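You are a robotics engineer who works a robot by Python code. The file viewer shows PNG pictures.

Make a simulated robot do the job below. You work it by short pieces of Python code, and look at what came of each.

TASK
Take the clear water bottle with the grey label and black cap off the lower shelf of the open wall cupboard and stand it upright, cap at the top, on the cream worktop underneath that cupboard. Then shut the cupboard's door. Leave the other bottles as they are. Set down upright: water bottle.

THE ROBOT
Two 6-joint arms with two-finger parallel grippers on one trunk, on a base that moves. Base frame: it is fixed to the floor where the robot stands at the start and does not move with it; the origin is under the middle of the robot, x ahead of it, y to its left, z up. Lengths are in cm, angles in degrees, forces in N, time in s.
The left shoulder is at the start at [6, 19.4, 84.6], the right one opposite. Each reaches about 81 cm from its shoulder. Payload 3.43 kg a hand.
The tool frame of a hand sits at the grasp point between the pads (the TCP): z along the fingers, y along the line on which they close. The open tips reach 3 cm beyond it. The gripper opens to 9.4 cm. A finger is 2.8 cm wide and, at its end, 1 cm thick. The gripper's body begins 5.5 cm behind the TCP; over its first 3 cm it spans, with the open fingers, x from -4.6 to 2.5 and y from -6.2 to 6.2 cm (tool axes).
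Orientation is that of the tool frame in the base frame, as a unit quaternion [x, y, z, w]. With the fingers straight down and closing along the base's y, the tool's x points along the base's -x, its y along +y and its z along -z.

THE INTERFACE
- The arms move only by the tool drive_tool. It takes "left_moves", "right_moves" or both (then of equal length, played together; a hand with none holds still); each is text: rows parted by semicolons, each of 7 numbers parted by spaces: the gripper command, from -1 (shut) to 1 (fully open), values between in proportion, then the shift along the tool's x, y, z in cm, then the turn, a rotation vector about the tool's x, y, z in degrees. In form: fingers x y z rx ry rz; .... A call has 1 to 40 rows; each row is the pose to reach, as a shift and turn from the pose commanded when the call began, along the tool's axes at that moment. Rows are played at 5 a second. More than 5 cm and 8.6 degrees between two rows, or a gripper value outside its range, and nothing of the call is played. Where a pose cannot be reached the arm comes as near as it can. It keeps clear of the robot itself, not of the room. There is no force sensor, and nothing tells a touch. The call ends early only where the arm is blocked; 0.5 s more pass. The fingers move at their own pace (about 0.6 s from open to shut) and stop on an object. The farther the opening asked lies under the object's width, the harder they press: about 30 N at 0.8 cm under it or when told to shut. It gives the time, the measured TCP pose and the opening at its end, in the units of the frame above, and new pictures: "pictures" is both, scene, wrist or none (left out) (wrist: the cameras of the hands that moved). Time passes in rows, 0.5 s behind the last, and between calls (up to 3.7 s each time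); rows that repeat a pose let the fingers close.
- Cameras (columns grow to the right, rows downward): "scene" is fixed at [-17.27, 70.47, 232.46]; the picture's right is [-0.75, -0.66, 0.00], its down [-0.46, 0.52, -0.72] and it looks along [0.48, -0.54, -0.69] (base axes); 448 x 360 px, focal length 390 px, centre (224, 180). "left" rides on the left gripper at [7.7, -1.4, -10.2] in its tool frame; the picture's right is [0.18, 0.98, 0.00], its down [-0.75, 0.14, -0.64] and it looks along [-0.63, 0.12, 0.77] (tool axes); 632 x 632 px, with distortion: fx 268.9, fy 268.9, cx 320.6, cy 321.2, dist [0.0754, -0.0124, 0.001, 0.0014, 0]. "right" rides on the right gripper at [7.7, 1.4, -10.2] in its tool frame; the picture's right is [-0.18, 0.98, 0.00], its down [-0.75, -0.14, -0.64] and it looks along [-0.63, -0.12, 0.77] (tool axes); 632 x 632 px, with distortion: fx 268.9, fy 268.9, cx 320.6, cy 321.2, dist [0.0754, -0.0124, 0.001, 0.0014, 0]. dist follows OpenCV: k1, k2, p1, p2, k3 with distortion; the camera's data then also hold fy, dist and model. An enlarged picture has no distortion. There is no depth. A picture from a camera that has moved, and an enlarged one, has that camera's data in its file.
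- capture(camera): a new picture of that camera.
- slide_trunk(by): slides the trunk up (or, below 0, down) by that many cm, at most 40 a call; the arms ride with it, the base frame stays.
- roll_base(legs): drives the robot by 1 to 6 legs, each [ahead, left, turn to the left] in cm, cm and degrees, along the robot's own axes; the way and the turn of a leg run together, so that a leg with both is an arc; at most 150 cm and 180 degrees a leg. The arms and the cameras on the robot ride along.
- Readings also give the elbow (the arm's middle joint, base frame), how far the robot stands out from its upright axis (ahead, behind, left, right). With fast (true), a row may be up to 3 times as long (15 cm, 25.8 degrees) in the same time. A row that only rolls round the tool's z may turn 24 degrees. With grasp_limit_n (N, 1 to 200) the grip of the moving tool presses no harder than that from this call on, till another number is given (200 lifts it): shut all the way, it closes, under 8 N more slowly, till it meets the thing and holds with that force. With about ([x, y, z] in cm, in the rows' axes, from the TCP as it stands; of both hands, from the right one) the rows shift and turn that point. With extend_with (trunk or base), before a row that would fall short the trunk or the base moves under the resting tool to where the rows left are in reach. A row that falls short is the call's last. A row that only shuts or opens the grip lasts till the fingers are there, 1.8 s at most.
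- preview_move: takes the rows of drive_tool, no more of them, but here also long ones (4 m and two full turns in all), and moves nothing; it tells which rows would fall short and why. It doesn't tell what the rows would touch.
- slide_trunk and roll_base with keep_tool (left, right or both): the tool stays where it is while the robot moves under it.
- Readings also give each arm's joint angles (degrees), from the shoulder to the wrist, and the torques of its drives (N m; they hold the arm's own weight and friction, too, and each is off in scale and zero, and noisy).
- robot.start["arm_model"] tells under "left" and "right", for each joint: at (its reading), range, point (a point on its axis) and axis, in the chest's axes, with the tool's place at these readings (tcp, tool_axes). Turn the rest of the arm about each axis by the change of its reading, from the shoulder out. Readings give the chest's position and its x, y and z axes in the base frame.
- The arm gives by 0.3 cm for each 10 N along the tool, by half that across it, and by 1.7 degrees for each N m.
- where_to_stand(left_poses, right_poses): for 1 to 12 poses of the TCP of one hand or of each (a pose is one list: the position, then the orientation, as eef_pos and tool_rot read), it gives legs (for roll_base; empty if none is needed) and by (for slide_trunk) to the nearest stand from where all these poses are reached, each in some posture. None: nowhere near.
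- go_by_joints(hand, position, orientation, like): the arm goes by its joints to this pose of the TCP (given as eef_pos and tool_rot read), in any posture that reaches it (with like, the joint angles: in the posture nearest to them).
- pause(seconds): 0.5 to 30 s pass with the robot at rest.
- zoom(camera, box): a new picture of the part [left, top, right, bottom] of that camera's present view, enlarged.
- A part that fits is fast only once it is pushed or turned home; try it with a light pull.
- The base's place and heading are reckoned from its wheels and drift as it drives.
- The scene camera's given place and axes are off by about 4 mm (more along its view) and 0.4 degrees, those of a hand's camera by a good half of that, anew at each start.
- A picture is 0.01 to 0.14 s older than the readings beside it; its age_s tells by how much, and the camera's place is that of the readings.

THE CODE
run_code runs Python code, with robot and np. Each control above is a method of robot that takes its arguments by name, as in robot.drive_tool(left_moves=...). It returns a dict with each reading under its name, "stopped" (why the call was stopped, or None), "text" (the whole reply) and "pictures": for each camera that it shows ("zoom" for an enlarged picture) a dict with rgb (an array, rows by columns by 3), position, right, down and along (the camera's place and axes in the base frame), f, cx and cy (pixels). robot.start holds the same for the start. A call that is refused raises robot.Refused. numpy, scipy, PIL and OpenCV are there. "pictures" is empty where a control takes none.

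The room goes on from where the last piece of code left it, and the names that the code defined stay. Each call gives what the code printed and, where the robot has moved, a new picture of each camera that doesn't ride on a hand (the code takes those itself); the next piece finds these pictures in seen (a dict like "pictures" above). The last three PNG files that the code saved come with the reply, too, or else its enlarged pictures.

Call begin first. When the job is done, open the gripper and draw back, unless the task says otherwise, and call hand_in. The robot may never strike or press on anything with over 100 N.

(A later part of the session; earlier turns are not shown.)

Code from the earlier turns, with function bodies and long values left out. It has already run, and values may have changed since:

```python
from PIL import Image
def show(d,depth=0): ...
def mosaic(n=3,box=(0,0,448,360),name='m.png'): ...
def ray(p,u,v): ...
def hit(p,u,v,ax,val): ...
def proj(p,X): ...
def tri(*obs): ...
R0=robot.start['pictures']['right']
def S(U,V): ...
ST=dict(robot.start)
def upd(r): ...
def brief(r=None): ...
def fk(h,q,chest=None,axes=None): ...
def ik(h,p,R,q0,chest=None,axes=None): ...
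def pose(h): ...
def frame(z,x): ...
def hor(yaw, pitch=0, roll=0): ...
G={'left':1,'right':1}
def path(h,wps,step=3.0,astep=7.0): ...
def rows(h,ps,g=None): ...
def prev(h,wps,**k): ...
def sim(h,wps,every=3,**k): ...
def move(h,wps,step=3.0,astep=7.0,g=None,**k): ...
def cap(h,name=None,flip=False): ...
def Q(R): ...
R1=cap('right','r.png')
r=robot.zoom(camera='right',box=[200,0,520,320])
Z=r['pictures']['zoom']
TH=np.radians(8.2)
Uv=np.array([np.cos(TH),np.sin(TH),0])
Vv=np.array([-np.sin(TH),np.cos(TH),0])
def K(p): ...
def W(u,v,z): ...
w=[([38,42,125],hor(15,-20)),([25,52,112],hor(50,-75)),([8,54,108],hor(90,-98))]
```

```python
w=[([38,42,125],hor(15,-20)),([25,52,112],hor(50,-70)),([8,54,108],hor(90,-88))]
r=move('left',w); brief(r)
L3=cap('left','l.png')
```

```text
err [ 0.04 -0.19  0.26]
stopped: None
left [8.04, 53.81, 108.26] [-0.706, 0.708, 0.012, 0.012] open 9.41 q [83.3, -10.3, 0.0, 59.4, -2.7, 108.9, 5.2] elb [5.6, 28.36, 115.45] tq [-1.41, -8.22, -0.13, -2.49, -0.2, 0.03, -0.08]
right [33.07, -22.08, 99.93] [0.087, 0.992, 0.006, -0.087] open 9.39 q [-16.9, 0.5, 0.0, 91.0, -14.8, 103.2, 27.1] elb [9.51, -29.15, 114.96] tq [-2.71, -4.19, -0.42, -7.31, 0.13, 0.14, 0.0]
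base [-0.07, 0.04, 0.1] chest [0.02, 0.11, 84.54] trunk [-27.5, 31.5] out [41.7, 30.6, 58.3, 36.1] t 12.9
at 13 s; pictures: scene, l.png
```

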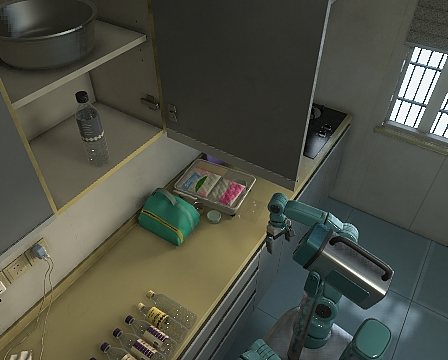

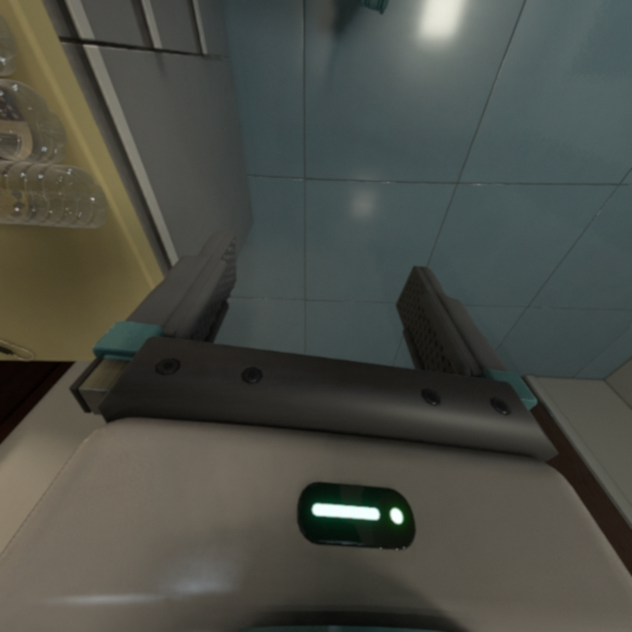

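```python
for n,p in dict(bag_fl=(715,985),bag_bl=(556,893),bag_fr=(798,890)).items(): print(n,K(hit(*S(*p),2,82)))
SC2=seen['scene']
print('first lying bottle',K(hit(SC2,150,293,2,85)),K(hit(SC2,192,320,2,85)))
def stand(u,v,phi,z):
    c=W(u,v,z); a=TH+np.radians(phi)
    return c,[[np.cos(a),np.sin(a),0],[-np.sin(a),np.cos(a),0],[0,0,1]]
def horK(yaw,pitch=0,roll=0): return hor(yaw+8.2,pitch,roll)
for (u,v,phi) in [(4,22,-62),(4,22,-73),(4,25,-80),(3,20,-62),(5,22,-62)]:
    c,ax=stand(u,v,phi,116.0)
    print('stand',u,v,phi,'shoulder',K(c+np.array(ax).T@[6,19.44,0]))
    for yaw,pit in [(0,0),(-8,0),(-8,4)]:
        for pt in [(73.8,17.9,168.3),(73.8,17.9,170),(60,18.5,170)]:
            q,e=ik('left',W(*pt),horK(yaw,pit),[60,20,0,40,0,40,0],c,ax); print('  ',yaw,pit,pt,q.round(0),'%.2f'%e)
```

```text
bag_fl [72.68 -9.5  82.  ]
bag_bl [98.06 -9.69 82.  ]
bag_fr [ 73.09 -26.77  82.  ]
first lying bottle [66.16 17.8  85.  ] [44.28 17.65 85.  ]
stand 4 22 -62 shoulder [ 23.98  25.83 116.  ]
   0 0 (73.8, 17.9, 168.3) [  8.  14.   0.  13. -64.  58.  16.] 0.05
   0 0 (73.8, 17.9, 170) [  7.  14.   0.  13. -64.  56.  16.] 1.15
   0 0 (60, 18.5, 170) [ -33.   -9.    0.   54. -105.   80.   37.] 0.00
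   -8 0 (73.8, 17.9, 168.3) [ 13.   8.   0.  21. -50.  52.  11.] 0.00
   -8 0 (73.8, 17.9, 170) [ 12.  12.   0.  13. -49.  54.   7.] 1.00
   -8 0 (60, 18.5, 170) [-33. -12.   0.  55. -98.  75.  33.] 0.00
   -8 4 (73.8, 17.9, 168.3) [ 15.   1.   0.  38. -56.  42.  21.] 0.00
   -8 4 (73.8, 17.9, 170) [ 13.  12.   0.  13. -48.  51.   7.] 0.09
   -8 4 (60, 18.5, 170) [ -31.  -15.    0.   62. -100.   71.   38.] 0.00
stand 4 22 -73 shoulder [ 24.34  21.95 116.  ]
   0 0 (73.8, 17.9, 168.3) [ 29.   0.   0.  28. -55.  52.  18.] 0.00
   0 0 (73.8, 17.9, 170) [ 28.   7.   0.  13. -51.  56.  11.] 0.74
   0 0 (60, 18.5, 170) [ -37.  -17.    0.   57. -117.   87.   31.] 0.00
   -8 0 (73.8, 17.9, 168.3) [ 39.  -1.   0.  28. -32.  48.   6.] 0.00
   -8 0 (73.8, 17.9, 170) [ 38.   5.   0.  13. -30.  54.   1.] 0.72
   -8 0 (60, 18.5, 170) [ -44.  -19.    0.   57. -115.   86.   27.] 0.00
   -8 4 (73.8, 17.9, 168.3) [ 41.  -7.   0.  41. -35.  37.  11.] 0.00
   -8 4 (73.8, 17.9, 170) [ 39.   1.   0.  24. -31.  46.   5.] 0.00
   -8 4 (60, 18.5, 170) [ -41.  -23.    0.   63. -114.   82.   31.] 0.00
stand 4 25 -80 shoulder [ 24.19  22.47 116.  ]
   0 0 (73.8, 17.9, 168.3) [ 41.  -0.   0.  26. -49.  51.  17.] 0.00
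   0 0 (73.8, 17.9, 170) [ 40.   5.   0.  13. -46.  55.  11.] 0.82
   0 0 (60, 18.5, 170) [ -37.  -18.    0.   56. -123.   90.   30.] 0.00
   -8 0 (73.8, 17.9, 168.3) [ 53.  -2.   0.  27. -24.  47.   4.] 0.00
   -8 0 (73.8, 17.9, 170) [ 51.   4.   0.  13. -23.  53.   1.] 0.79
   -8 0 (60, 18.5, 170) [129. -32.   0.  56.  68.  60. -30.] 0.18
   -8 4 (73.8, 17.9, 168.3) [ 54.  -7.   0.  40. -26.  36.   8.] 0.00
   -8 4 (73.8, 17.9, 170) [ 53.   0.   0.  22. -23.  46.   3.] 0.00
   -8 4 (60, 18.5, 170) [129. -35.   0.  63.  73.  56. -36.] 0.48
stand 3 20 -62 shoulder [ 22.98  23.83 116.  ]
   0 0 (73.8, 17.9, 168.3) [ 13.  13.   0.  13. -57.  55.  13.] 0.25
   0 0 (73.8, 17.9, 170) [ 13.  13.   0.  13. -58.  54.  13.] 1.35
   0 0 (60, 18.5, 170) [ -30.  -10.    0.   54. -103.   78.   35.] 0.00
   -8 0 (73.8, 17.9, 168.3) [ 20.  11.   0.  13. -40.  54.   4.] 0.16
   -8 0 (73.8, 17.9, 170) [ 19.  11.   0.  13. -41.  52.   4.] 1.27
   -8 0 (60, 18.5, 170) [-30. -14.   0.  54. -95.  73.  30.] 0.00
   -8 4 (73.8, 17.9, 168.3) [ 21.   2.   0.  34. -46.  41.  15.] 0.00
   -8 4 (73.8, 17.9, 170) [ 20.  11.   0.  13. -40.  49.   4.] 0.36
   -8 4 (60, 18.5, 170) [-27. -17.   0.  61. -97.  68.  35.] 0.00
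stand 5 22 -62 shoulder [ 24.98  25.83 116.  ]
   0 0 (73.8, 17.9, 168.3) [  6.   7.   0.  27. -70.  56.  24.] 0.00
   0 0 (73.8, 17.9, 170) [  5.  13.   0.  13. -67.  58.  16.] 0.80
   0 0 (60, 18.5, 170) [ -36.   -9.    0.   55. -107.   83.   37.] 0.00
   -8 0 (73.8, 17.9, 168.3) [ 11.   4.   0.  30. -55.  51.  16.] 0.00
   -8 0 (73.8, 17.9, 170) [ 10.  11.   0.  13. -51.  56.   7.] 0.64
   -8 0 (60, 18.5, 170) [ -37.  -12.    0.   57. -101.   78.   33.] 0.00
   -8 4 (73.8, 17.9, 168.3) [ 13.  -1.   0.  42. -60.  43.  25.] 0.00
   -8 4 (73.8, 17.9, 170) [ 11.   5.   0.  26. -55.  48.  15.] 0.00
   -8 4 (60, 18.5, 170) [ -35.  -15.    0.   63. -103.   74.   38.] 0.00
at 13 s; pictures: none, as the robot has not moved
```

```python
t=W(0,22,0)
r=upd(robot.roll_base(legs=[[float(t[0]),float(t[1]),0],[0,0,-56.8]])); brief(r)
print(K([*ST['robot x, y, heading'][:2],0]))
L4=cap('left','l.png')
```

```text
stopped: None
left [46.67, 43.91, 108.25] [-0.277, 0.961, 0.007, 0.017] open 9.41 q [83.1, -10.4, 0.0, 59.6, -3.0, 108.8, 5.2] elb [23.79, 32.21, 115.29] tq [-0.93, -8.38, -0.11, -2.86, -0.1, 0.13, -0.02]
right [-4.1, -17.88, 100.04] [0.555, 0.827, 0.047, -0.072] open 9.39 q [-16.9, 0.6, 0.0, 90.9, -14.8, 103.3, 27.1] elb [-23.04, -1.79, 114.67] tq [-2.34, -3.83, -0.27, -7.59, 0.18, 0.15, -0.01]
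base [-3.29, 21.81, -57.8] chest [-3.34, 21.85, 84.46] trunk [-27.5, 31.5] out [41.7, 32.0, 58.3, 36.1] t 22.6
[-0.15 22.06  0.  ]
at 23 s; pictures: scene, l.png
```

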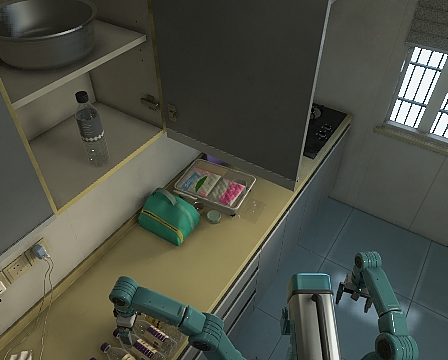

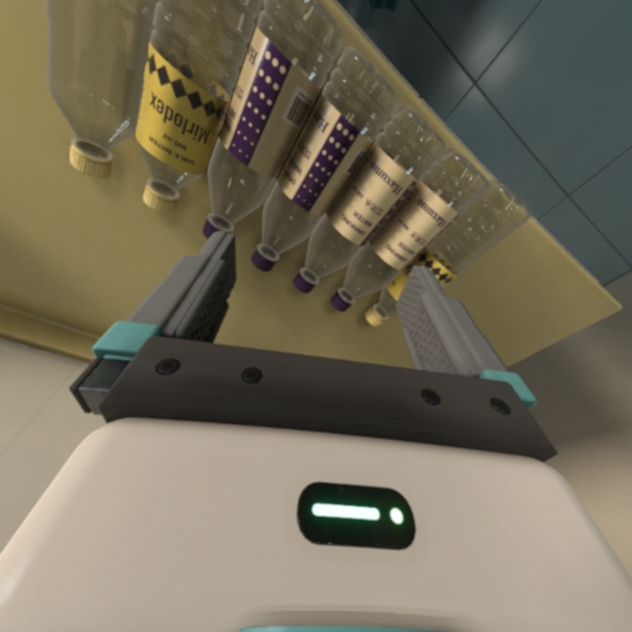

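```python
w=[(W(43,52,108),horK(25,-85))]
sim('left',w); prev('left',w)
r=move('left',w); brief(r)
L5=cap('left','l.png')
```

```text
0 [ 44.75  46.19 108.21] q [ 93. -11.   0.  61.   1. 108.  -2.] elb [ 23.  31. 115.] wr [ 44.  46. 129.] err 0.00
3 [ 38.99  53.04 108.08] q [124. -10.   0.  62.  14. 108. -27.] elb [ 25.  31. 115.] wr [ 38.  52. 129.] err 0.00
4 [ 37.06  55.32 108.04] q [129.  -8.   0.  60.  14. 108. -31.] elb [ 25.  32. 115.] wr [ 37.  54. 128.] err 0.75
5 [ 35.14  57.6  108.  ] q [129.  -6.   0.  58.  11. 108. -32.] elb [ 26.  33. 115.] wr [ 37.  55. 128.] err 2.61
6 left hand would fall short: row 5, 6 (row 5: joint 1 at its end (1 is at the shoulder); short by 1.1 cm and 0.0 degrees; the last pose is in reach with the trunk moved by 20.0 cm; with extend_with the robot looks for a place from which the rows are in reach)
err [ 2.65 -2.83 -0.33]
stopped: None
left [37.79, 54.77, 107.67] [-0.283, 0.958, 0.01, 0.038] open 9.41 q [130.0, -9.2, 0.0, 62.0, 16.3, 107.3, -31.7] elb [25.32, 31.6, 114.97] tq [-0.5, -7.66, -0.06, -2.71, -0.17, -0.02, 0.02]
right [-4.07, -17.92, 100.02] [0.555, 0.827, 0.048, -0.073] open 9.39 q [-16.9, 0.6, 0.0, 90.9, -14.8, 103.3, 27.1] elb [-23.04, -1.79, 114.67] tq [-2.65, -4.41, -0.37, -7.59, 0.18, 0.15, -0.03]
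base [-3.29, 21.81, -57.8] chest [-3.32, 21.82, 84.46] trunk [-27.5, 31.5] out [41.8, 32.0, 56.4, 36.1] t 24.0
at 24 s; pictures: scene, l.png
```

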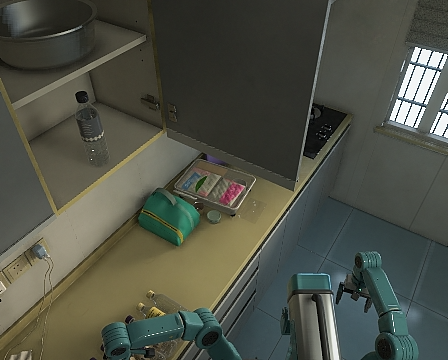

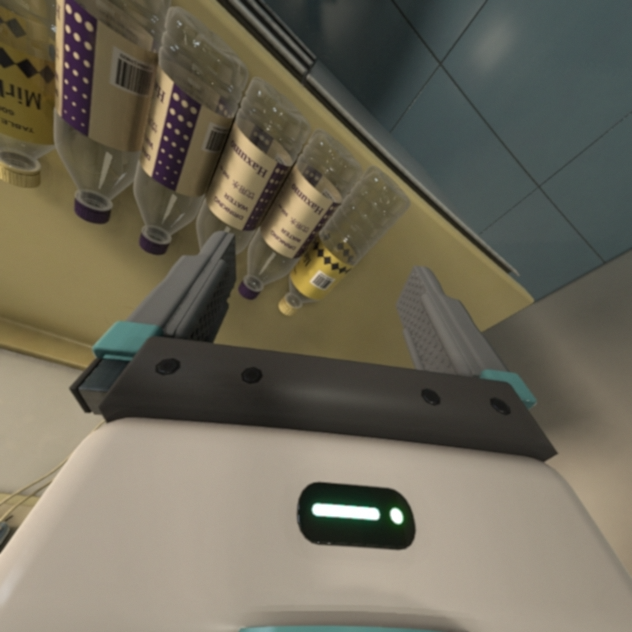

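```python
def ok(h,wps,**k):
    ps=path(h,wps,**k); r=robot.preview_move(**{h+'_moves':rows(h,ps[:40])}); print(len(ps),r['text']); return 'every row is in reach' in r['text']
w=[(W(52,35,108),horK(15,-88)),(W(52,15,107),horK(-10,-90)),(W(43,5,104),horK(-15,-97))]
sim('left',w)
if ok('left',w):
    r=move('left',w); brief(r)
    L5=cap('left','l.png')
```

```text
0 [ 39.24  52.65 107.72] q [123. -11.   0.  64.  14. 107. -28.] elb [ 25.  31. 115.] wr [ 38.  52. 128.] err 0.00
3 [ 43.58  46.3  107.89] q [ 97. -14.   0.  64.   3. 107. -11.] elb [ 23.  30. 116.] wr [ 43.  46. 128.] err 0.00
6 [ 46.88  39.23 107.86] q [ 68. -13.   0.  65.  -8. 108.   5.] elb [ 22.  32. 116.] wr [ 46.  39. 128.] err 0.00
9 [ 48.11  30.75 107.43] q [ 41. -12.   0.  68. -16. 109.  18.] elb [ 23.  34. 115.] wr [ 48.  31. 128.] err 0.00
12 [ 49.33  22.26 107.  ] q [ 23.  -5.   0.  65. -20. 111.  25.] elb [ 26.  32. 114.] wr [ 49.  22. 128.] err 0.00
15 [ 44.84  15.55 105.2 ] q [  8.  -4.   0.  74. -18. 110.  39.] elb [ 26.  32. 115.] wr [ 46.  15. 126.] err 0.00
17 [ 41.85  11.08 104.  ] q [  1.  -2.   0.  77. -15. 109.  46.] elb [ 27.  31. 114.] wr [ 44.  11. 124.] err 0.00
18 every row is in reach
err [-0.16 -0.15  0.18]
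stopped: None
left [41.69, 10.93, 104.18] [0.059, 0.996, 0.003, -0.063] open 9.41 q [0.2, -1.8, 0.0, 77.0, -15.3, 108.8, 47.1] elb [26.82, 30.86, 114.66] tq [-2.57, -5.69, -0.12, -2.93, 0.1, 0.17, -0.07]
right [-4.06, -17.85, 100.05] [0.555, 0.827, 0.047, -0.072] open 9.39 q [-16.9, 0.6, 0.0, 90.9, -14.8, 103.3, 27.1] elb [-23.04, -1.79, 114.67] tq [-2.43, -4.08, -0.41, -7.74, 0.17, 0.19, 0.0]
base [-3.29, 21.82, -57.7] chest [-3.32, 21.88, 84.46] trunk [-27.5, 31.5] out [41.7, 32.0, 38.3, 36.1] t 28.1
at 28 s; pictures: scene, l.png
```

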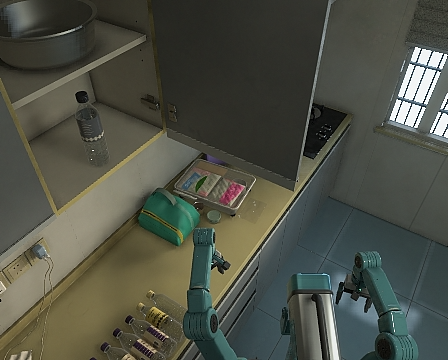

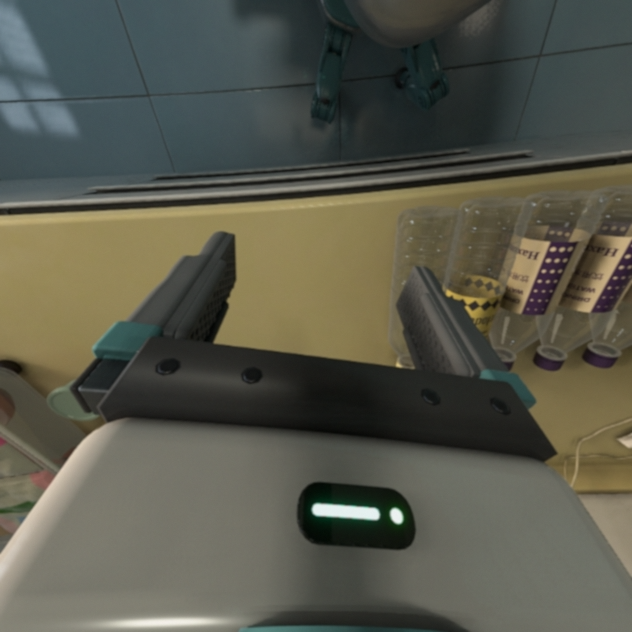

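```python
print('cam',K(L5['position']))
for z in (18,22,26): print(z,'knee1',K(hit(L5,328,125,2,z)),'knee2',K(hit(L5,432,108,2,z)))
print('drawer3 edge',K(hit(L5,160,176,2,33)),K(hit(L5,465,149,2,33)))
print('drawer2 edge',K(hit(L5,92,187,2,58.2)),K(hit(L5,530,151,2,58.2)))
print('counter edge',[K(hit(L5,*p,2,82)) for p in [(5,215),(300,200),(600,168)]])
# drift check: first lying bottle cap & purple cap
print('purple cap',K(tri((L5,548,361),S(516,1278))[0]),tri((L5,548,361),S(516,1278))[1], 'before',K((60.66,39.87,84.79)))
r=robot.zoom(camera='left',box=[280,0,500,220]); Z=r['pictures']['zoom']; Image.fromarray(Z['rgb']).save('z.png')
im=mosaic(1,box=(180,220,260,284.3))
```

```text
cam [ 36.4    5.08 115.28]
18 knee1 [32.69  9.7  18.  ] knee2 [31.69 38.71 18.  ]
22 knee1 [32.84  9.51 22.  ] knee2 [31.89 37.32 22.  ]
26 knee1 [33.    9.32 26.  ] knee2 [32.08 35.94 26.  ]
drawer3 edge [ 40.88 -35.25  33.  ] [41.28 43.13 33.  ]
drawer2 edge [ 40.6  -35.41  58.2 ] [41.33 42.67 58.2 ]
counter edge [array([ 41.03, -28.81,  82.  ]), array([41.45,  3.11, 82.  ]), array([41.63, 34.59, 82.  ])]
purple cap [62.89 32.6  88.76] [0.57, 0.57] before [65.73 30.81 84.79]
at 28 s; pictures: z.png, m.png
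```

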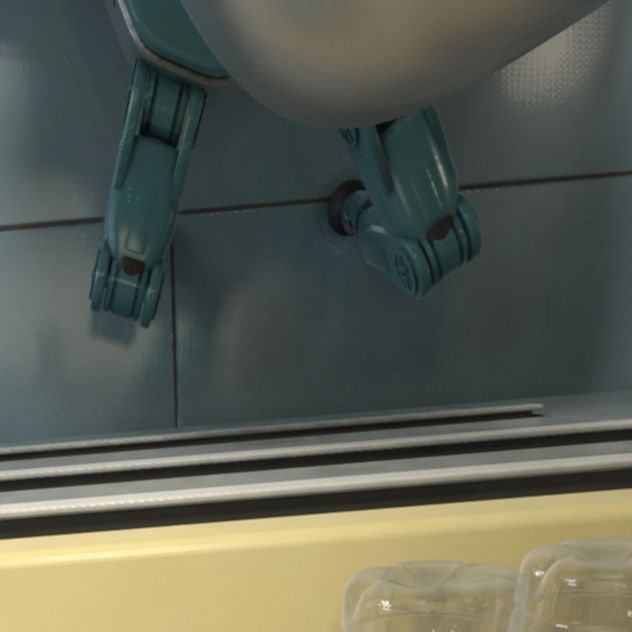

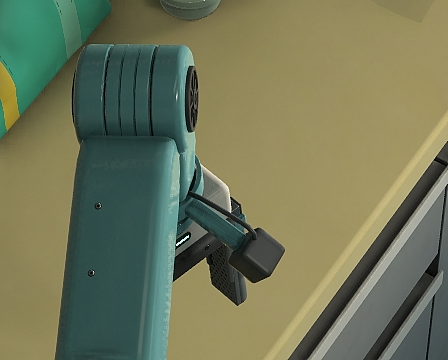

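```python
r=upd(robot.roll_base(legs=[[2.1,4.75,0]])); brief(r)
print(K([*ST['robot x, y, heading'][:2],0]))
L6=cap('left','l.png')
RG=horK(-8,4)
w=[(W(55,12,120),horK(-10,-45)),(W(59,20,136.8),RG)]
sim('left',w); ok('left',w)
```

```text
stopped: None
left [47.03, 11.74, 104.09] [0.06, 0.996, 0.002, -0.063] open 9.41 q [0.3, -1.8, 0.0, 76.9, -15.3, 108.8, 46.9] elb [32.08, 31.75, 114.44] tq [-2.76, -5.34, -0.06, -2.69, 0.15, 0.25, -0.08]
right [1.28, -17.09, 100.08] [0.556, 0.827, 0.047, -0.072] open 9.39 q [-16.9, 0.6, 0.0, 90.9, -14.8, 103.2, 27.1] elb [-17.52, -0.88, 114.89] tq [-2.72, -4.03, -0.43, -7.7, 0.06, 0.21, 0.02]
base [1.93, 22.64, -57.7] chest [1.99, 22.78, 84.67] trunk [-27.5, 31.5] out [41.8, 31.0, 38.5, 36.0] t 30.0
[ 5.14 22.13  0.  ]
0 [ 47.74  12.74 106.08] q [ -3.  -4.   0.  75. -21. 109.  47.] elb [ 32.  33. 115.] wr [ 48.  13. 127.] err 0.00
3 [ 49.88  15.73 112.05] q [-13.  -8.   0.  71. -39. 109.  48.] elb [ 31.  35. 115.] wr [ 43.  16. 131.] err 0.00
6 [ 52.01  18.72 118.01] q [-24. -12.   0.  70. -60. 107.  48.] elb [ 30.  37. 114.] wr [ 39.  19. 134.] err 0.00
9 [ 53.43  21.84 124.2 ] q [-35. -16.   0.  71. -81. 104.  45.] elb [ 31.  39. 113.] wr [ 36.  22. 135.] err 0.00
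12 [ 54.49  25.03 130.5 ] q [-43. -20.   0.  72. -99.  97.  41.] elb [ 32.  41. 112.] wr [ 35.  25. 136.] err 0.00
15 [ 55.54  28.21 136.8 ] q [ -44.  -23.    0.   73. -112.   83.   38.] elb [ 32.  43. 111.] wr [ 35.  28. 135.] err 0.00
16 every row is in reach
at 30 s; pictures: scene, l.png
```

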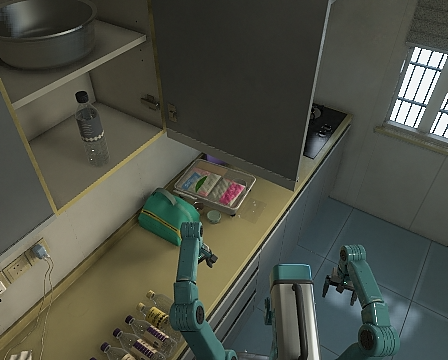

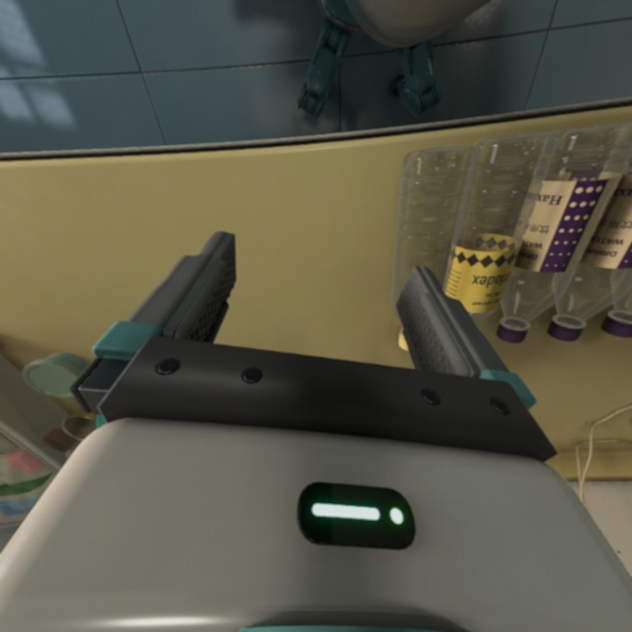

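```python
r=move('left',w); 
r=upd(robot.slide_trunk(by=18)); brief(r)
print(K(ST['left_eef_pos']),K(ST['right_eef_pos']))
L7=cap('left','l.png')
```

```text
err [-0.38  0.01  0.15]
stopped: None
left [55.24, 28.24, 154.96] [0.0, 0.68, 0.003, 0.733] open 9.41 q [-44.8, -23.2, 0.0, 72.6, -112.6, 83.9, 37.3] elb [32.14, 42.33, 129.17] tq [-1.42, 6.06, -0.11, -0.43, -0.95, -0.8, -0.07]
right [1.11, -17.14, 117.92] [0.556, 0.827, 0.048, -0.073] open 9.39 q [-16.9, 0.7, 0.0, 90.8, -14.8, 103.2, 27.1] elb [-18.0, -1.12, 132.95] tq [-3.11, -4.19, -0.24, -8.01, 0.17, 0.21, 0.01]
base [1.9, 22.64, -57.7] chest [1.81, 22.6, 102.54] trunk [-45.5, 13.5] out [41.8, 31.1, 53.7, 36.1] t 36.6
[ 58.7   20.07 154.96] [ -1.35 -17.12 117.92]
at 37 s; pictures: scene, l.png
```

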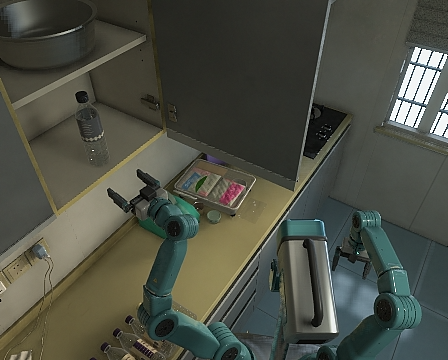

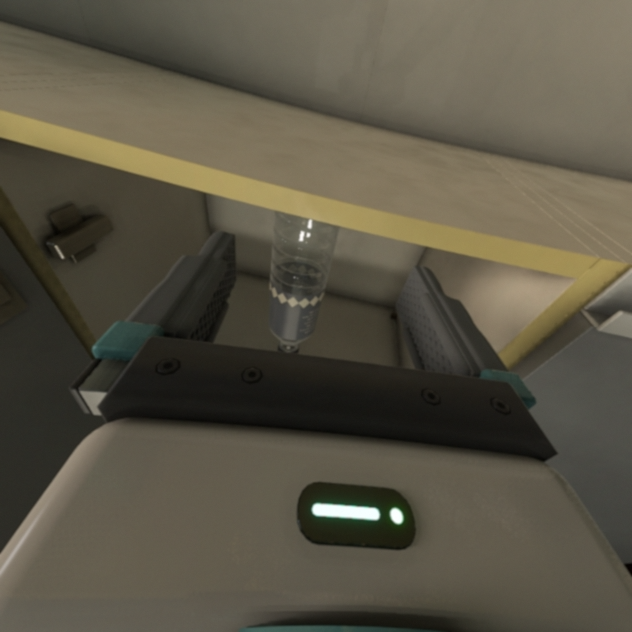

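```python
Z7=robot.zoom(camera='left',box=[200,160,400,360])['pictures']['zoom']; Image.fromarray(Z7['rgb']).save('z7.png')
r=upd(robot.slide_trunk(by=13.5)); brief(r)
print(K(ST['left_eef_pos']),K(ST['right_eef_pos']))
L8=cap('left','l.png')
Z8=robot.zoom(camera='left',box=[190,20,490,320])['pictures']['zoom']; Image.fromarray(Z8['rgb']).save('z8.png')
```

```text
stopped: None
left [55.11, 28.31, 168.37] [-0.001, 0.68, 0.004, 0.733] open 9.41 q [-45.1, -22.9, 0.0, 71.9, -112.8, 83.9, 36.8] elb [32.2, 41.99, 142.26] tq [-1.41, 6.12, -0.09, -0.35, -0.92, -0.83, -0.07]
right [1.05, -17.09, 131.38] [0.556, 0.827, 0.048, -0.072] open 9.39 q [-17.0, 0.7, 0.0, 90.5, -14.8, 103.6, 27.1] elb [-17.78, -0.88, 145.95] tq [-2.95, -3.78, -0.4, -8.03, 0.16, 0.25, 0.01]
base [1.9, 22.64, -57.7] chest [1.88, 22.69, 115.74] trunk [-59.0, 0.0] out [41.7, 31.1, 53.7, 36.1] t 38.8
[ 58.58  20.16 168.37] [ -1.4  -17.07 131.38]
at 39 s; pictures: scene, z7.png, l.png, z8.png
```

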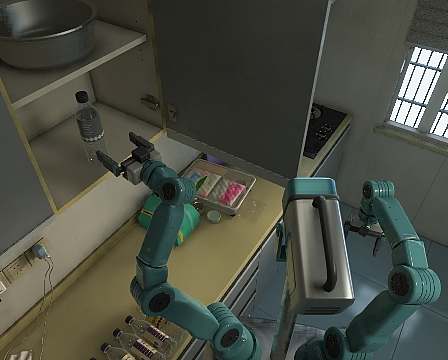

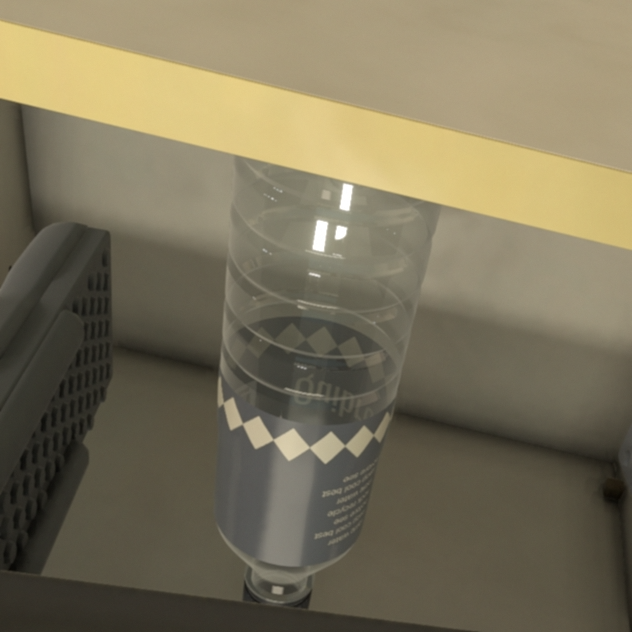

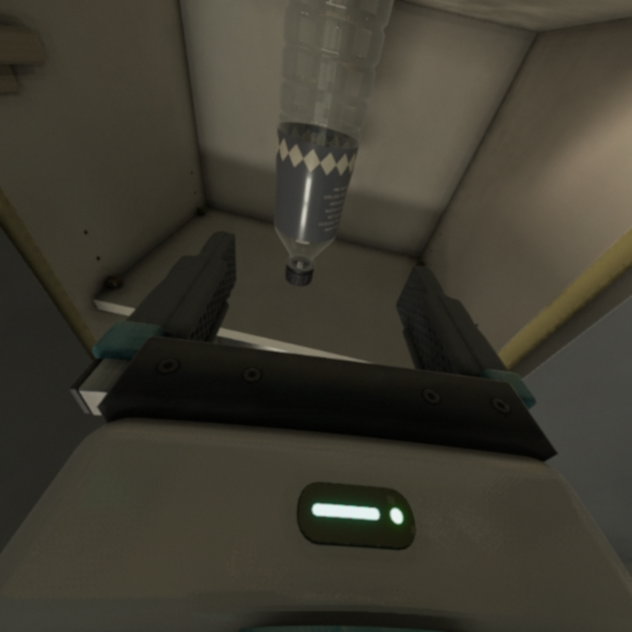

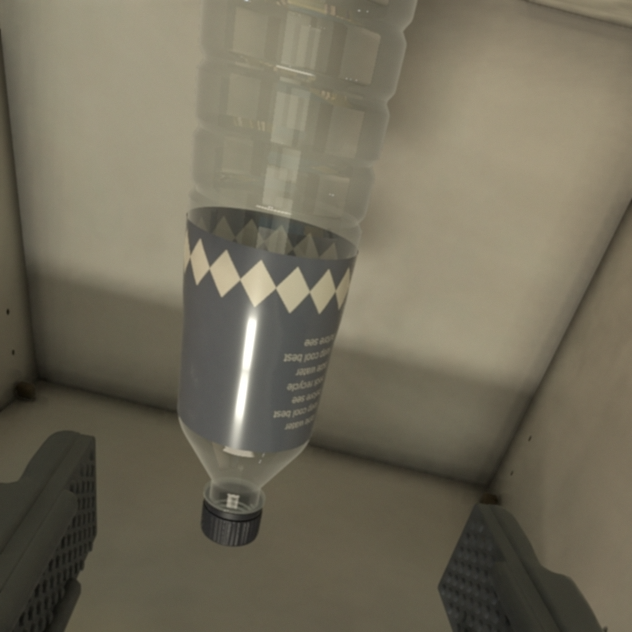

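```python
def T2(a,b,A=None,B=None):
    X,e=tri((A or Z7,*a),(B or Z8,*b)); return K(X),e
print('lab top L',T2((217,525),(179,420)),'R',T2((357,540),(308,445)))
print('lab bot L',T2((219,365),(186,215)),'R',T2((397,395),(359,252)))
print('diam',T2((290,443),(257,283)),T2((326,447),(293,290)))
print('neck',T2((279,580),(233,495)))
print('cap w scene',K(tri((Z8,231,522),S(328,388))[0]),tri((Z8,231,522),S(328,388))[1])
print('shelf top edge',[K(hit(Z7,*p,2,154.8)) for p in [(5,100),(630,248)]])
print('corner',K(tri((L7,575,277),S(233,843))[0]))
```

```text
lab top L (array([ 72.45,  14.13, 171.72]), [0.06, 0.06]) R (array([ 73.85,  19.77, 172.12]), [0.0, 0.0])
lab bot L (array([ 72.98,  13.72, 164.37]), [0.02, 0.02]) R (array([ 73.63,  19.97, 164.31]), [0.0, 0.0])
diam (array([ 71.11,  16.8 , 165.46]), [0.01, 0.01]) (array([ 71.35,  18.03, 165.46]), [0.01, 0.01])
neck (array([ 73.62,  16.79, 175.5 ]), [0.05, 0.05])
cap w scene [ 73.97  17.29 177.02] [0.54, 0.54]
shelf top edge [array([ 67.96,   9.76, 154.8 ]), array([ 68.21,  24.37, 154.8 ])]
corner [ 68.8   37.92 154.67]
at 39 s; pictures: none, as the robot has not moved
```

```python
B=W(73.8,16.85,168.2)
zt=RG[:,2]
d=np.array([zt[0],zt[1],0]);d/=np.linalg.norm(d)
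w=[(B-12*d,RG),(B,RG),(B+[0,0,1.5],RG)]
sim('left',w,every=1); 
if ok('left',w):
    r=move('left',[(B-12*d,RG),(B-7*d,RG)],step=1.5); brief(r)
    L9=cap('left','l.png')
    im=mosaic(1,box=(60,80,180,176.4))
```

```text
0 [ 56.88  27.74 168.28] q [ -35.  -22.    0.   70. -107.   77.   39.] elb [ 31.  42. 143.] wr [ 36.  28. 167.] err 0.00
1 [ 58.64  27.16 168.2 ] q [ -26.  -20.    0.   68. -100.   70.   40.] elb [ 30.  41. 144.] wr [ 38.  27. 167.] err 0.00
2 [ 61.64  27.17 168.2 ] q [-12. -18.   0.  64. -90.  59.  39.] elb [ 28.  40. 145.] wr [ 41.  27. 167.] err 0.00
3 [ 64.64  27.18 168.2 ] q [  0. -14.   0.  58. -80.  51.  36.] elb [ 28.  37. 146.] wr [ 44.  27. 167.] err 0.00
4 [ 67.64  27.19 168.2 ] q [ 10.  -9.   0.  51. -70.  45.  31.] elb [ 30.  35. 146.] wr [ 47.  27. 167.] err 0.00
5 [ 70.64  27.2  168.2 ] q [ 17.  -3.   0.  42. -59.  43.  24.] elb [ 32.  33. 146.] wr [ 50.  27. 167.] err 0.00
6 [ 70.64  27.2  169.7 ] q [ 15.   2.   0.  29. -55.  47.  16.] elb [ 34.  30. 145.] wr [ 50.  27. 168.] err 0.00
7 every row is in reach
err [ 0.13 -0.12 -0.04]
stopped: None
left [63.77, 27.06, 168.16] [0.001, 0.683, -0.001, 0.73] open 9.41 q [-3.0, -15.0, 0.0, 59.8, -82.8, 53.4, 37.1] elb [28.34, 38.14, 145.41] tq [-1.31, -0.39, -0.06, -1.64, -0.82, -0.88, 0.02]
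right [1.05, -17.18, 131.69] [0.556, 0.827, 0.048, -0.072] open 9.39 q [-17.1, 0.7, 0.0, 90.2, -14.8, 103.8, 27.1] elb [-17.74, -1.28, 146.26] tq [-2.61, -4.01, -0.41, -7.67, 0.18, 0.16, 0.0]
base [1.9, 22.64, -57.7] chest [1.87, 22.72, 115.75] trunk [-59.0, 0.0] out [41.7, 31.1, 60.3, 36.1] t 41.3
at 41 s; pictures: scene, l.png, m.png
```

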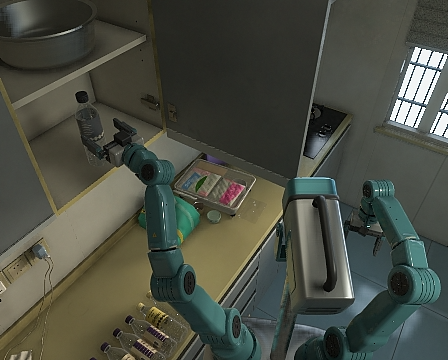

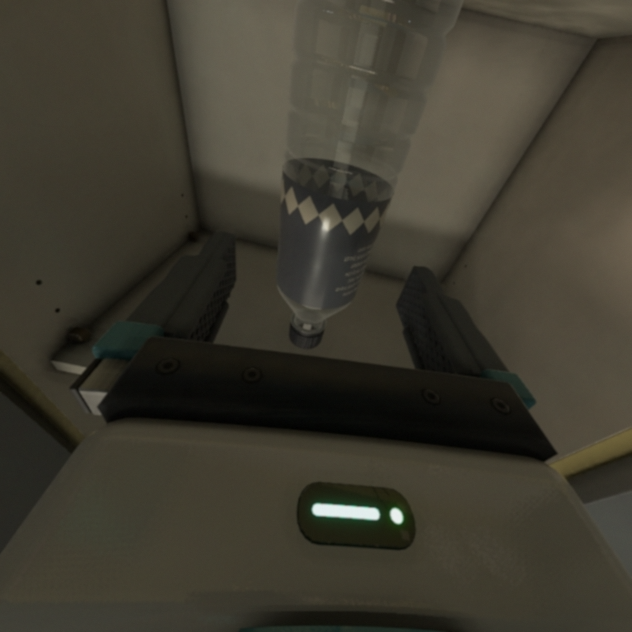

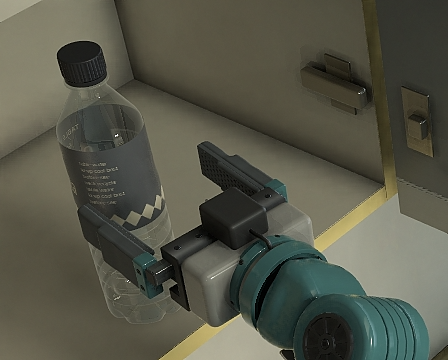

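```python
p,R=pose('left')
X,e=tri((L9,306,334),(Z8,231,522),(Z7,277,600)); print('cap',K(X),e,'tool',R.T@(X-p))
X,e=tri((L9,308,211),(Z8,257,283),(Z7,290,443)); print('diam',K(X),e)
a=hit(L9,283,168,2,164.35);b=hit(L9,392,188,2,164.35);print('lab bottom',K(a),K(b),R.T@((a+b)/2-p))
a=hit(L9,277,285,2,171.9);b=hit(L9,357,297,2,171.9);print('lab top',K(a),K(b),R.T@((a+b)/2-p))
for s in(-1,1): print('tip',proj(L9,p+R@[1.0,s*4.7,3]))
```

```text
cap [ 73.91  16.83 177.31] [0.08, 0.03, 0.06] tool [-8.67  0.16  7.57]
diam [ 71.11  16.43 165.5 ] [0.73, 0.36, 0.38]
lab bottom [ 72.56  13.89 164.35] [ 73.94  19.77 164.35] [4.22 0.07 6.06]
lab top [ 72.68  14.08 171.9 ] [ 73.62  19.99 171.9 ] [-3.32  0.25  6.44]
tip [236.91 243.67]
tip [410.63 273.69]
at 41 s; pictures: none, as the robot has not moved
```

```python
B=W(73.75,16.95,168.2)
r=move('left',[(B,RG)],step=1.2); brief(r)
La=cap('left','la.png')
r=upd(robot.drive_tool(left_moves='-1 0 0 0 0 0 0; -1 0 0 0 0 0 0; -1 0 0 0 0 0 0',grasp_limit_n=22)); G['left']=-1; brief(r)
Lb=cap('left','l.png')
im=mosaic(1,box=(50,80,170,176.4))
```

```text
err [-0.01 -0.04  0.03]
stopped: None
left [70.57, 27.26, 168.23] [-0.002, 0.683, 0.001, 0.73] open 9.41 q [17.0, -3.7, 0.0, 43.5, -60.1, 42.4, 25.2] elb [31.79, 33.05, 146.02] tq [-2.55, -5.93, -0.07, -1.77, -0.58, -0.98, 0.03]
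right [0.86, -17.16, 131.54] [0.556, 0.827, 0.048, -0.072] open 9.39 q [-16.9, 0.6, 0.0, 90.9, -14.8, 103.2, 27.1] elb [-17.8, -1.23, 146.44] tq [-2.51, -3.93, -0.54, -7.63, 0.18, 0.18, 0.0]
base [1.9, 22.64, -57.7] chest [1.83, 22.66, 116.16] trunk [-59.0, 0.0] out [41.7, 31.1, 66.2, 36.2] t 43.0
stopped: None
left [70.58, 27.2, 168.17] [-0.002, 0.683, 0.001, 0.731] open 6.27 q [17.1, -3.9, 0.0, 43.9, -60.4, 42.2, 25.7] elb [31.93, 32.8, 146.11] tq [-2.1, -5.55, -0.06, -2.1, -0.42, -0.94, -0.02]
right [0.91, -17.17, 131.54] [0.556, 0.827, 0.048, -0.072] open 9.39 q [-16.9, 0.6, 0.0, 90.9, -14.8, 103.2, 27.1] elb [-17.8, -1.23, 146.44] tq [-2.53, -4.03, -0.37, -7.46, 0.18, 0.18, 0.01]
base [1.9, 22.64, -57.7] chest [1.87, 22.65, 116.16] trunk [-59.0, 0.0] out [41.7, 31.1, 65.4, 36.1] t 45.0
at 45 s; pictures: scene, la.png, l.png, m.png
```

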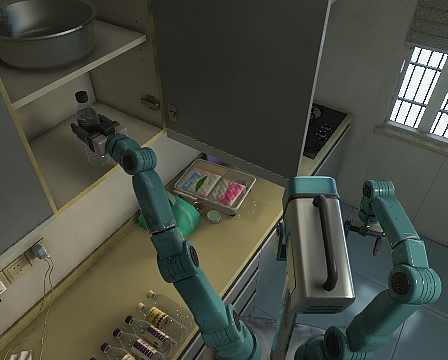

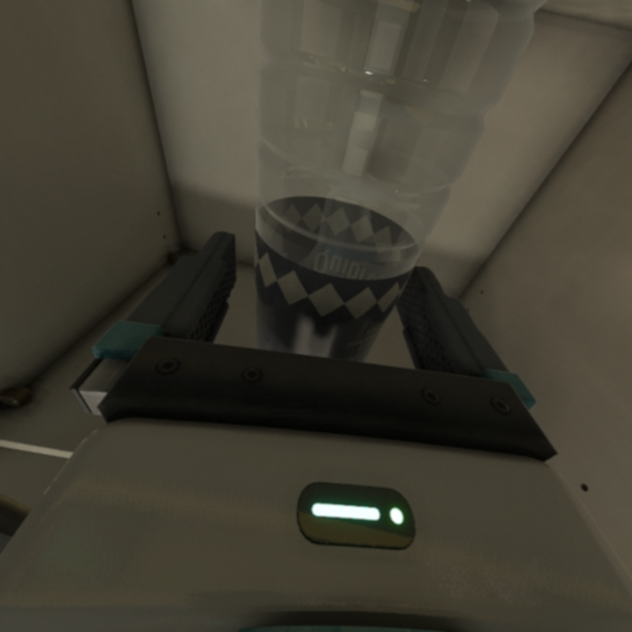

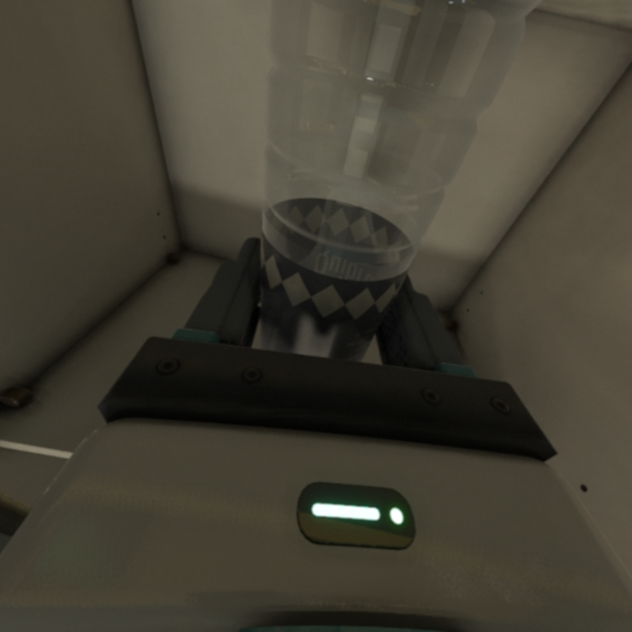

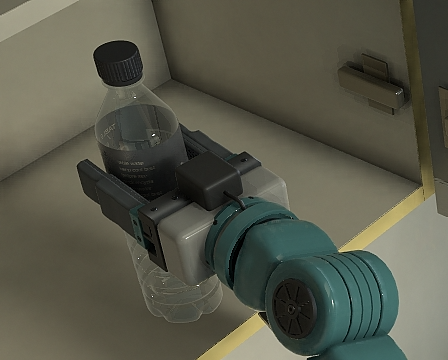

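```python
GP,GR=pose('left')
w=[(B+[0,0,1.5],RG),(B+[0,0,2.2]-2*d,RG)]
if ok('left',w,step=0.6):
    r=move('left',w,step=0.6); brief(r)
    Lc=cap('left','l.png')
    im=mosaic(1,box=(50,80,170,176.4))
```

```text
7 every row is in reach
err [-0.01  0.04  0.11]
stopped: None
left [68.57, 27.33, 170.51] [0.0, 0.681, 0.003, 0.732] open 6.25 q [10.1, -2.3, 0.0, 36.1, -62.6, 48.5, 20.5] elb [32.38, 32.04, 146.08] tq [-2.12, -4.17, -0.11, -1.41, -0.39, -0.95, -0.06]
right [1.0, -17.08, 131.61] [0.556, 0.827, 0.048, -0.072] open 9.39 q [-16.9, 0.6, 0.0, 90.9, -14.8, 103.2, 27.1] elb [-17.8, -1.23, 146.44] tq [-2.47, -3.98, -0.54, -7.59, 0.14, 0.18, -0.01]
base [1.9, 22.64, -57.7] chest [1.95, 22.62, 116.25] trunk [-59.0, 0.0] out [41.8, 31.1, 63.8, 36.1] t 47.6
at 48 s; pictures: scene, l.png, m.png
```

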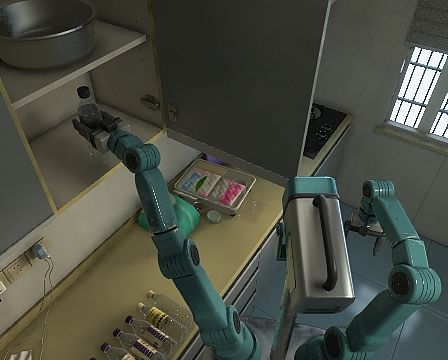

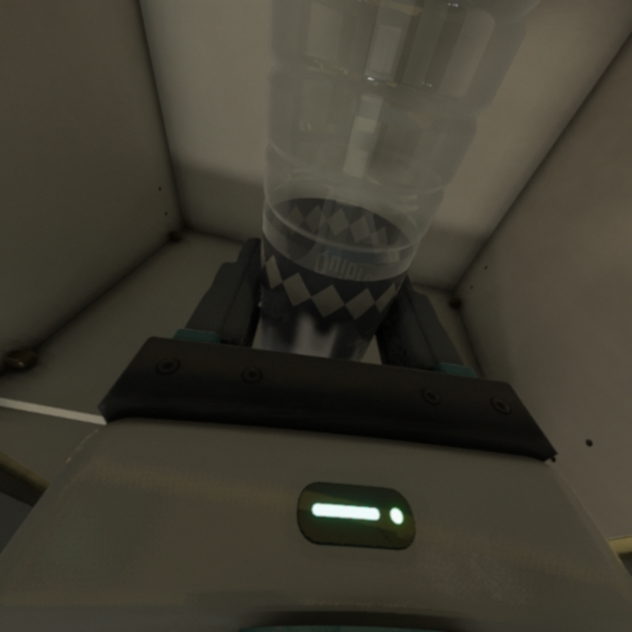

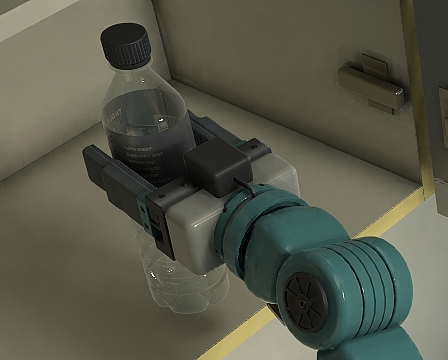

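```python
w=[(B+[0,0,2.2]-13.5*d,RG)]
if ok('left',w,step=1.5):
    r=move('left',w,step=1.5); brief(r); print(K(ST['left_eef_pos']))
def simat(h,wps,dz,every=2,**k):
    import copy
    sv=copy.deepcopy({k_:ST[k_] for k_ in('chest position','left_eef_pos','right_eef_pos')})
    for k_ in sv: ST[k_]=list(np.array(ST[k_])+[0,0,dz])
    try: sim(h,wps,every,**k)
    finally: ST.update(sv)
for dz in(-32,-45,-55):
    print(dz)
    simat('left',[(W(70,8,min(170.4+dz,128)),horK(-10,4)),(W(77,5.5,112),horK(-10,4)),(W(77,5.5,95),horK(-10,4)),(W(66,7.4,95),horK(-10,4))],dz)
```

```text
8 every row is in reach
err [-0.06 -0.03  0.02]
stopped: None
left [57.02, 27.22, 170.42] [-0.003, 0.683, 0.002, 0.731] open 6.25 q [-37.2, -17.6, 0.0, 62.0, -106.8, 77.3, 34.8] elb [30.67, 39.63, 144.3] tq [-0.94, 4.43, -0.08, -0.32, -0.77, -0.99, 0.0]
right [1.0, -17.1, 131.6] [0.556, 0.827, 0.048, -0.073] open 9.39 q [-16.9, 0.6, 0.0, 90.9, -14.8, 103.2, 27.1] elb [-17.8, -1.23, 146.44] tq [-2.6, -4.26, -0.36, -7.65, 0.16, 0.15, 0.0]
base [1.9, 22.64, -57.7] chest [1.95, 22.6, 116.25] trunk [-59.0, 0.0] out [41.8, 31.1, 53.9, 36.1] t 49.7
[ 60.32  18.81 170.42]
-32
0 [ 58.87  25.67 136.68] q [ -26.  -19.    0.   68. -101.   70.   41.] elb [ 30.  40. 113.] wr [ 38.  26. 135.] err 0.00
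2 [ 62.58  22.56 133.21] q [ -9. -18.   0.  75. -95.  58.  52.] elb [ 28.  39. 113.] wr [ 42.  23. 132.] err 0.00
4 [ 66.29  19.46 129.74] q [  1. -14.   0.  79. -96.  49.  62.] elb [ 28.  37. 114.] wr [ 46.  20. 128.] err 0.00
6 [ 69.36  17.66 125.33] q [   8.  -12.    0.   85. -102.   43.   75.] elb [ 29.  36. 114.] wr [ 49.  18. 124.] err 0.00
8 [ 71.79  17.16 120.  ] q [  16.  -10.    0.   93. -114.   39.   92.] elb [ 29.  35. 114.] wr [ 51.  18. 119.] err 0.00
10 [ 74.21  16.67 114.67] q [  22.   -7.    0.   98. -127.   38.  110.] elb [ 31.  34. 114.] wr [ 54.  17. 113.] err 0.00
12 [ 75.43  16.43 109.17] q [  26.   -3.    0.  105. -140.   42.  126.] elb [ 32.  33. 114.] wr [ 55.  17. 108.] err 0.00
14 [ 75.43  16.43 103.5 ] q [  29.   -0.    0.  112. -149.   49.  138.] elb [ 34.  32. 114.] wr [ 55.  17. 102.] err 0.00
16 [75.43 16.43 97.83] q [  32.    5.    0.  118. -156.   57.  147.] elb [ 36.  31. 113.] wr [55. 17. 96.] err 0.00
18 [72.64 16.5  95.  ] q [  32.    5.    0.  126. -157.   64.  150.] elb [ 36.  31. 113.] wr [52. 17. 94.] err 0.00
20 [67.06 16.66 95.  ] q [  27.   -1.    0.  137. -154.   71.  149.] elb [ 33.  32. 114.] wr [47. 17. 94.] err 0.00
21 [64.27 16.74 95.  ] q [  24.   -4.    0.  142. -151.   74.  148.] elb [ 32.  33. 114.] wr [44. 17. 94.] err 0.00
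-45
0 [ 59.24  25.36 125.42] q [ -27.  -15.    0.   60. -100.   70.   37.] elb [ 30.  38. 100.] wr [ 39.  25. 124.] err 0.00
2 [ 63.69  21.63 125.41] q [-13.  -6.   0.  50. -89.  60.  36.] elb [ 31.  34. 101.] wr [ 43.  22. 124.] err 0.00
4 [ 68.14  17.9  125.4 ] q [ -5.   6.   0.  33. -79.  55.  29.] elb [ 34.  27. 101.] wr [ 48.  19. 124.] err 0.00
6 [ 70.57  17.41 120.93] q [  3.  -0.   0.  53. -83.  47.  45.] elb [ 33.  31. 101.] wr [ 50.  18. 120.] err 0.00
8 [ 73.    16.92 116.47] q [ 10.  -2.   0.  64. -89.  40.  59.] elb [ 32.  32. 101.] wr [ 53.  18. 115.] err 0.00
10 [ 75.43  16.43 112.  ] q [ 16.  -2.   0.  72. -98.  35.  73.] elb [ 33.  32. 101.] wr [ 55.  17. 111.] err 0.00
12 [ 75.43  16.43 106.33] q [  20.   -4.    0.   86. -115.   35.   94.] elb [ 32.  33. 101.] wr [ 55.  17. 105.] err 0.00
14 [ 75.43  16.43 100.67] q [  23.   -4.    0.   98. -130.   38.  113.] elb [ 32.  33. 101.] wr [55. 17. 99.] err 0.00
16 [75.43 16.43 95.  ] q [  27.   -3.    0.  107. -142.   43.  128.] elb [ 33.  33. 101.] wr [55. 17. 94.] err 0.00
18 [69.85 16.58 95.  ] q [  21.  -11.    0.  118. -138.   49.  125.] elb [ 29.  35. 102.] wr [49. 17. 94.] err 0.00
20 [64.27 16.74 95.  ] q [  13.  -18.    0.  127. -133.   56.  120.] elb [ 26.  38. 101.] wr [44. 17. 94.] err 0.00
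-55
0 [ 59.24  25.36 115.42] q [ -27.  -15.    0.   60. -100.   70.   37.] elb [30. 38. 90.] wr [ 39.  25. 114.] err 0.00
2 [ 63.69  21.63 115.41] q [-13.  -6.   0.  50. -89.  60.  36.] elb [31. 34. 91.] wr [ 43.  22. 114.] err 0.00
4 [ 68.14  17.9  115.4 ] q [ -5.   6.   0.  33. -79.  55.  29.] elb [34. 27. 91.] wr [ 48.  19. 114.] err 0.00
6 [ 73.    16.92 113.13] q [  5.  13.   0.  25. -69.  49.  26.] elb [37. 25. 89.] wr [ 53.  18. 112.] err 0.00
8 [ 75.43  16.43 109.17] q [ 11.   7.   0.  44. -76.  41.  42.] elb [36. 28. 90.] wr [ 55.  17. 108.] err 0.00
10 [ 75.43  16.43 103.5 ] q [ 15.  -0.   0.  67. -94.  36.  67.] elb [33. 31. 91.] wr [ 55.  17. 102.] err 0.00
12 [75.43 16.43 97.83] q [  19.   -4.    0.   83. -110.   35.   89.] elb [32. 33. 91.] wr [55. 17. 96.] err 0.00
14 [72.64 16.5  95.  ] q [  17.   -9.    0.   95. -119.   39.   99.] elb [30. 35. 91.] wr [52. 17. 94.] err 0.00
16 [67.06 16.66 95.  ] q [   9.  -16.    0.  105. -117.   47.   96.] elb [27. 38. 91.] wr [47. 17. 94.] err 0.00
17 [64.27 16.74 95.  ] q [   4.  -20.    0.  109. -116.   53.   94.] elb [26. 40. 91.] wr [44. 17. 94.] err 0.00
at 50 s; pictures: scene
```

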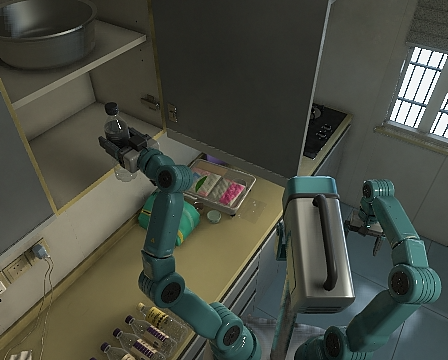

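```python
r=upd(robot.slide_trunk(by=-40)); brief(r); print(K(ST['left_eef_pos']))
RP=horK(-10,4)
w=[(W(70,8,126),RP),(W(77,5.5,112),RP),(W(77,5.5,103),RP)]
if ok('left',w,step=2):
    r=move('left',w,step=2); brief(r); print(K(ST['left_eef_pos']))
    Ld=cap('left','l.png')
    im=mosaic(2,box=(110,200,250,312.5))
```

```text
stopped: None
left [57.06, 27.2, 130.55] [-0.003, 0.683, 0.003, 0.731] open 6.25 q [-37.0, -17.9, 0.0, 62.8, -106.8, 77.3, 35.2] elb [30.79, 40.05, 104.29] tq [-1.07, 3.64, -0.11, 0.24, -0.76, -0.8, -0.01]
right [1.04, -17.0, 91.65] [0.556, 0.827, 0.048, -0.072] open 9.39 q [-16.8, 0.6, 0.0, 91.3, -14.8, 102.8, 27.1] elb [-17.97, -0.91, 106.61] tq [-2.02, -4.2, -0.47, -7.24, 0.15, 0.11, -0.03]
base [1.9, 22.64, -57.7] chest [1.85, 22.68, 76.31] trunk [-19.0, 40.0] out [41.8, 31.1, 53.9, 36.1] t 55.0
[ 60.36  18.78 130.55]
21 every row is in reach
err [-0.02 -0.22 -0.27]
stopped: None
left [75.41, 16.21, 102.73] [0.011, 0.683, -0.014, 0.73] open 6.25 q [24.7, -3.7, 0.0, 102.2, -136.2, 40.1, 121.4] elb [31.99, 33.07, 106.2] tq [-3.01, -8.67, -0.08, -4.66, -0.75, 0.73, -0.07]
right [1.04, -17.0, 91.62] [0.556, 0.827, 0.048, -0.072] open 9.39 q [-16.8, 0.6, 0.0, 91.3, -14.8, 102.8, 27.1] elb [-17.97, -0.91, 106.61] tq [-2.65, -4.02, -0.37, -7.61, 0.17, 0.15, 0.01]
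base [1.9, 22.64, -57.7] chest [1.87, 22.67, 76.3] trunk [-19.0, 40.0] out [49.8, 31.1, 63.7, 36.1] t 59.6
[ 76.95   5.29 102.73]
at 60 s; pictures: scene, l.png, m.png
```

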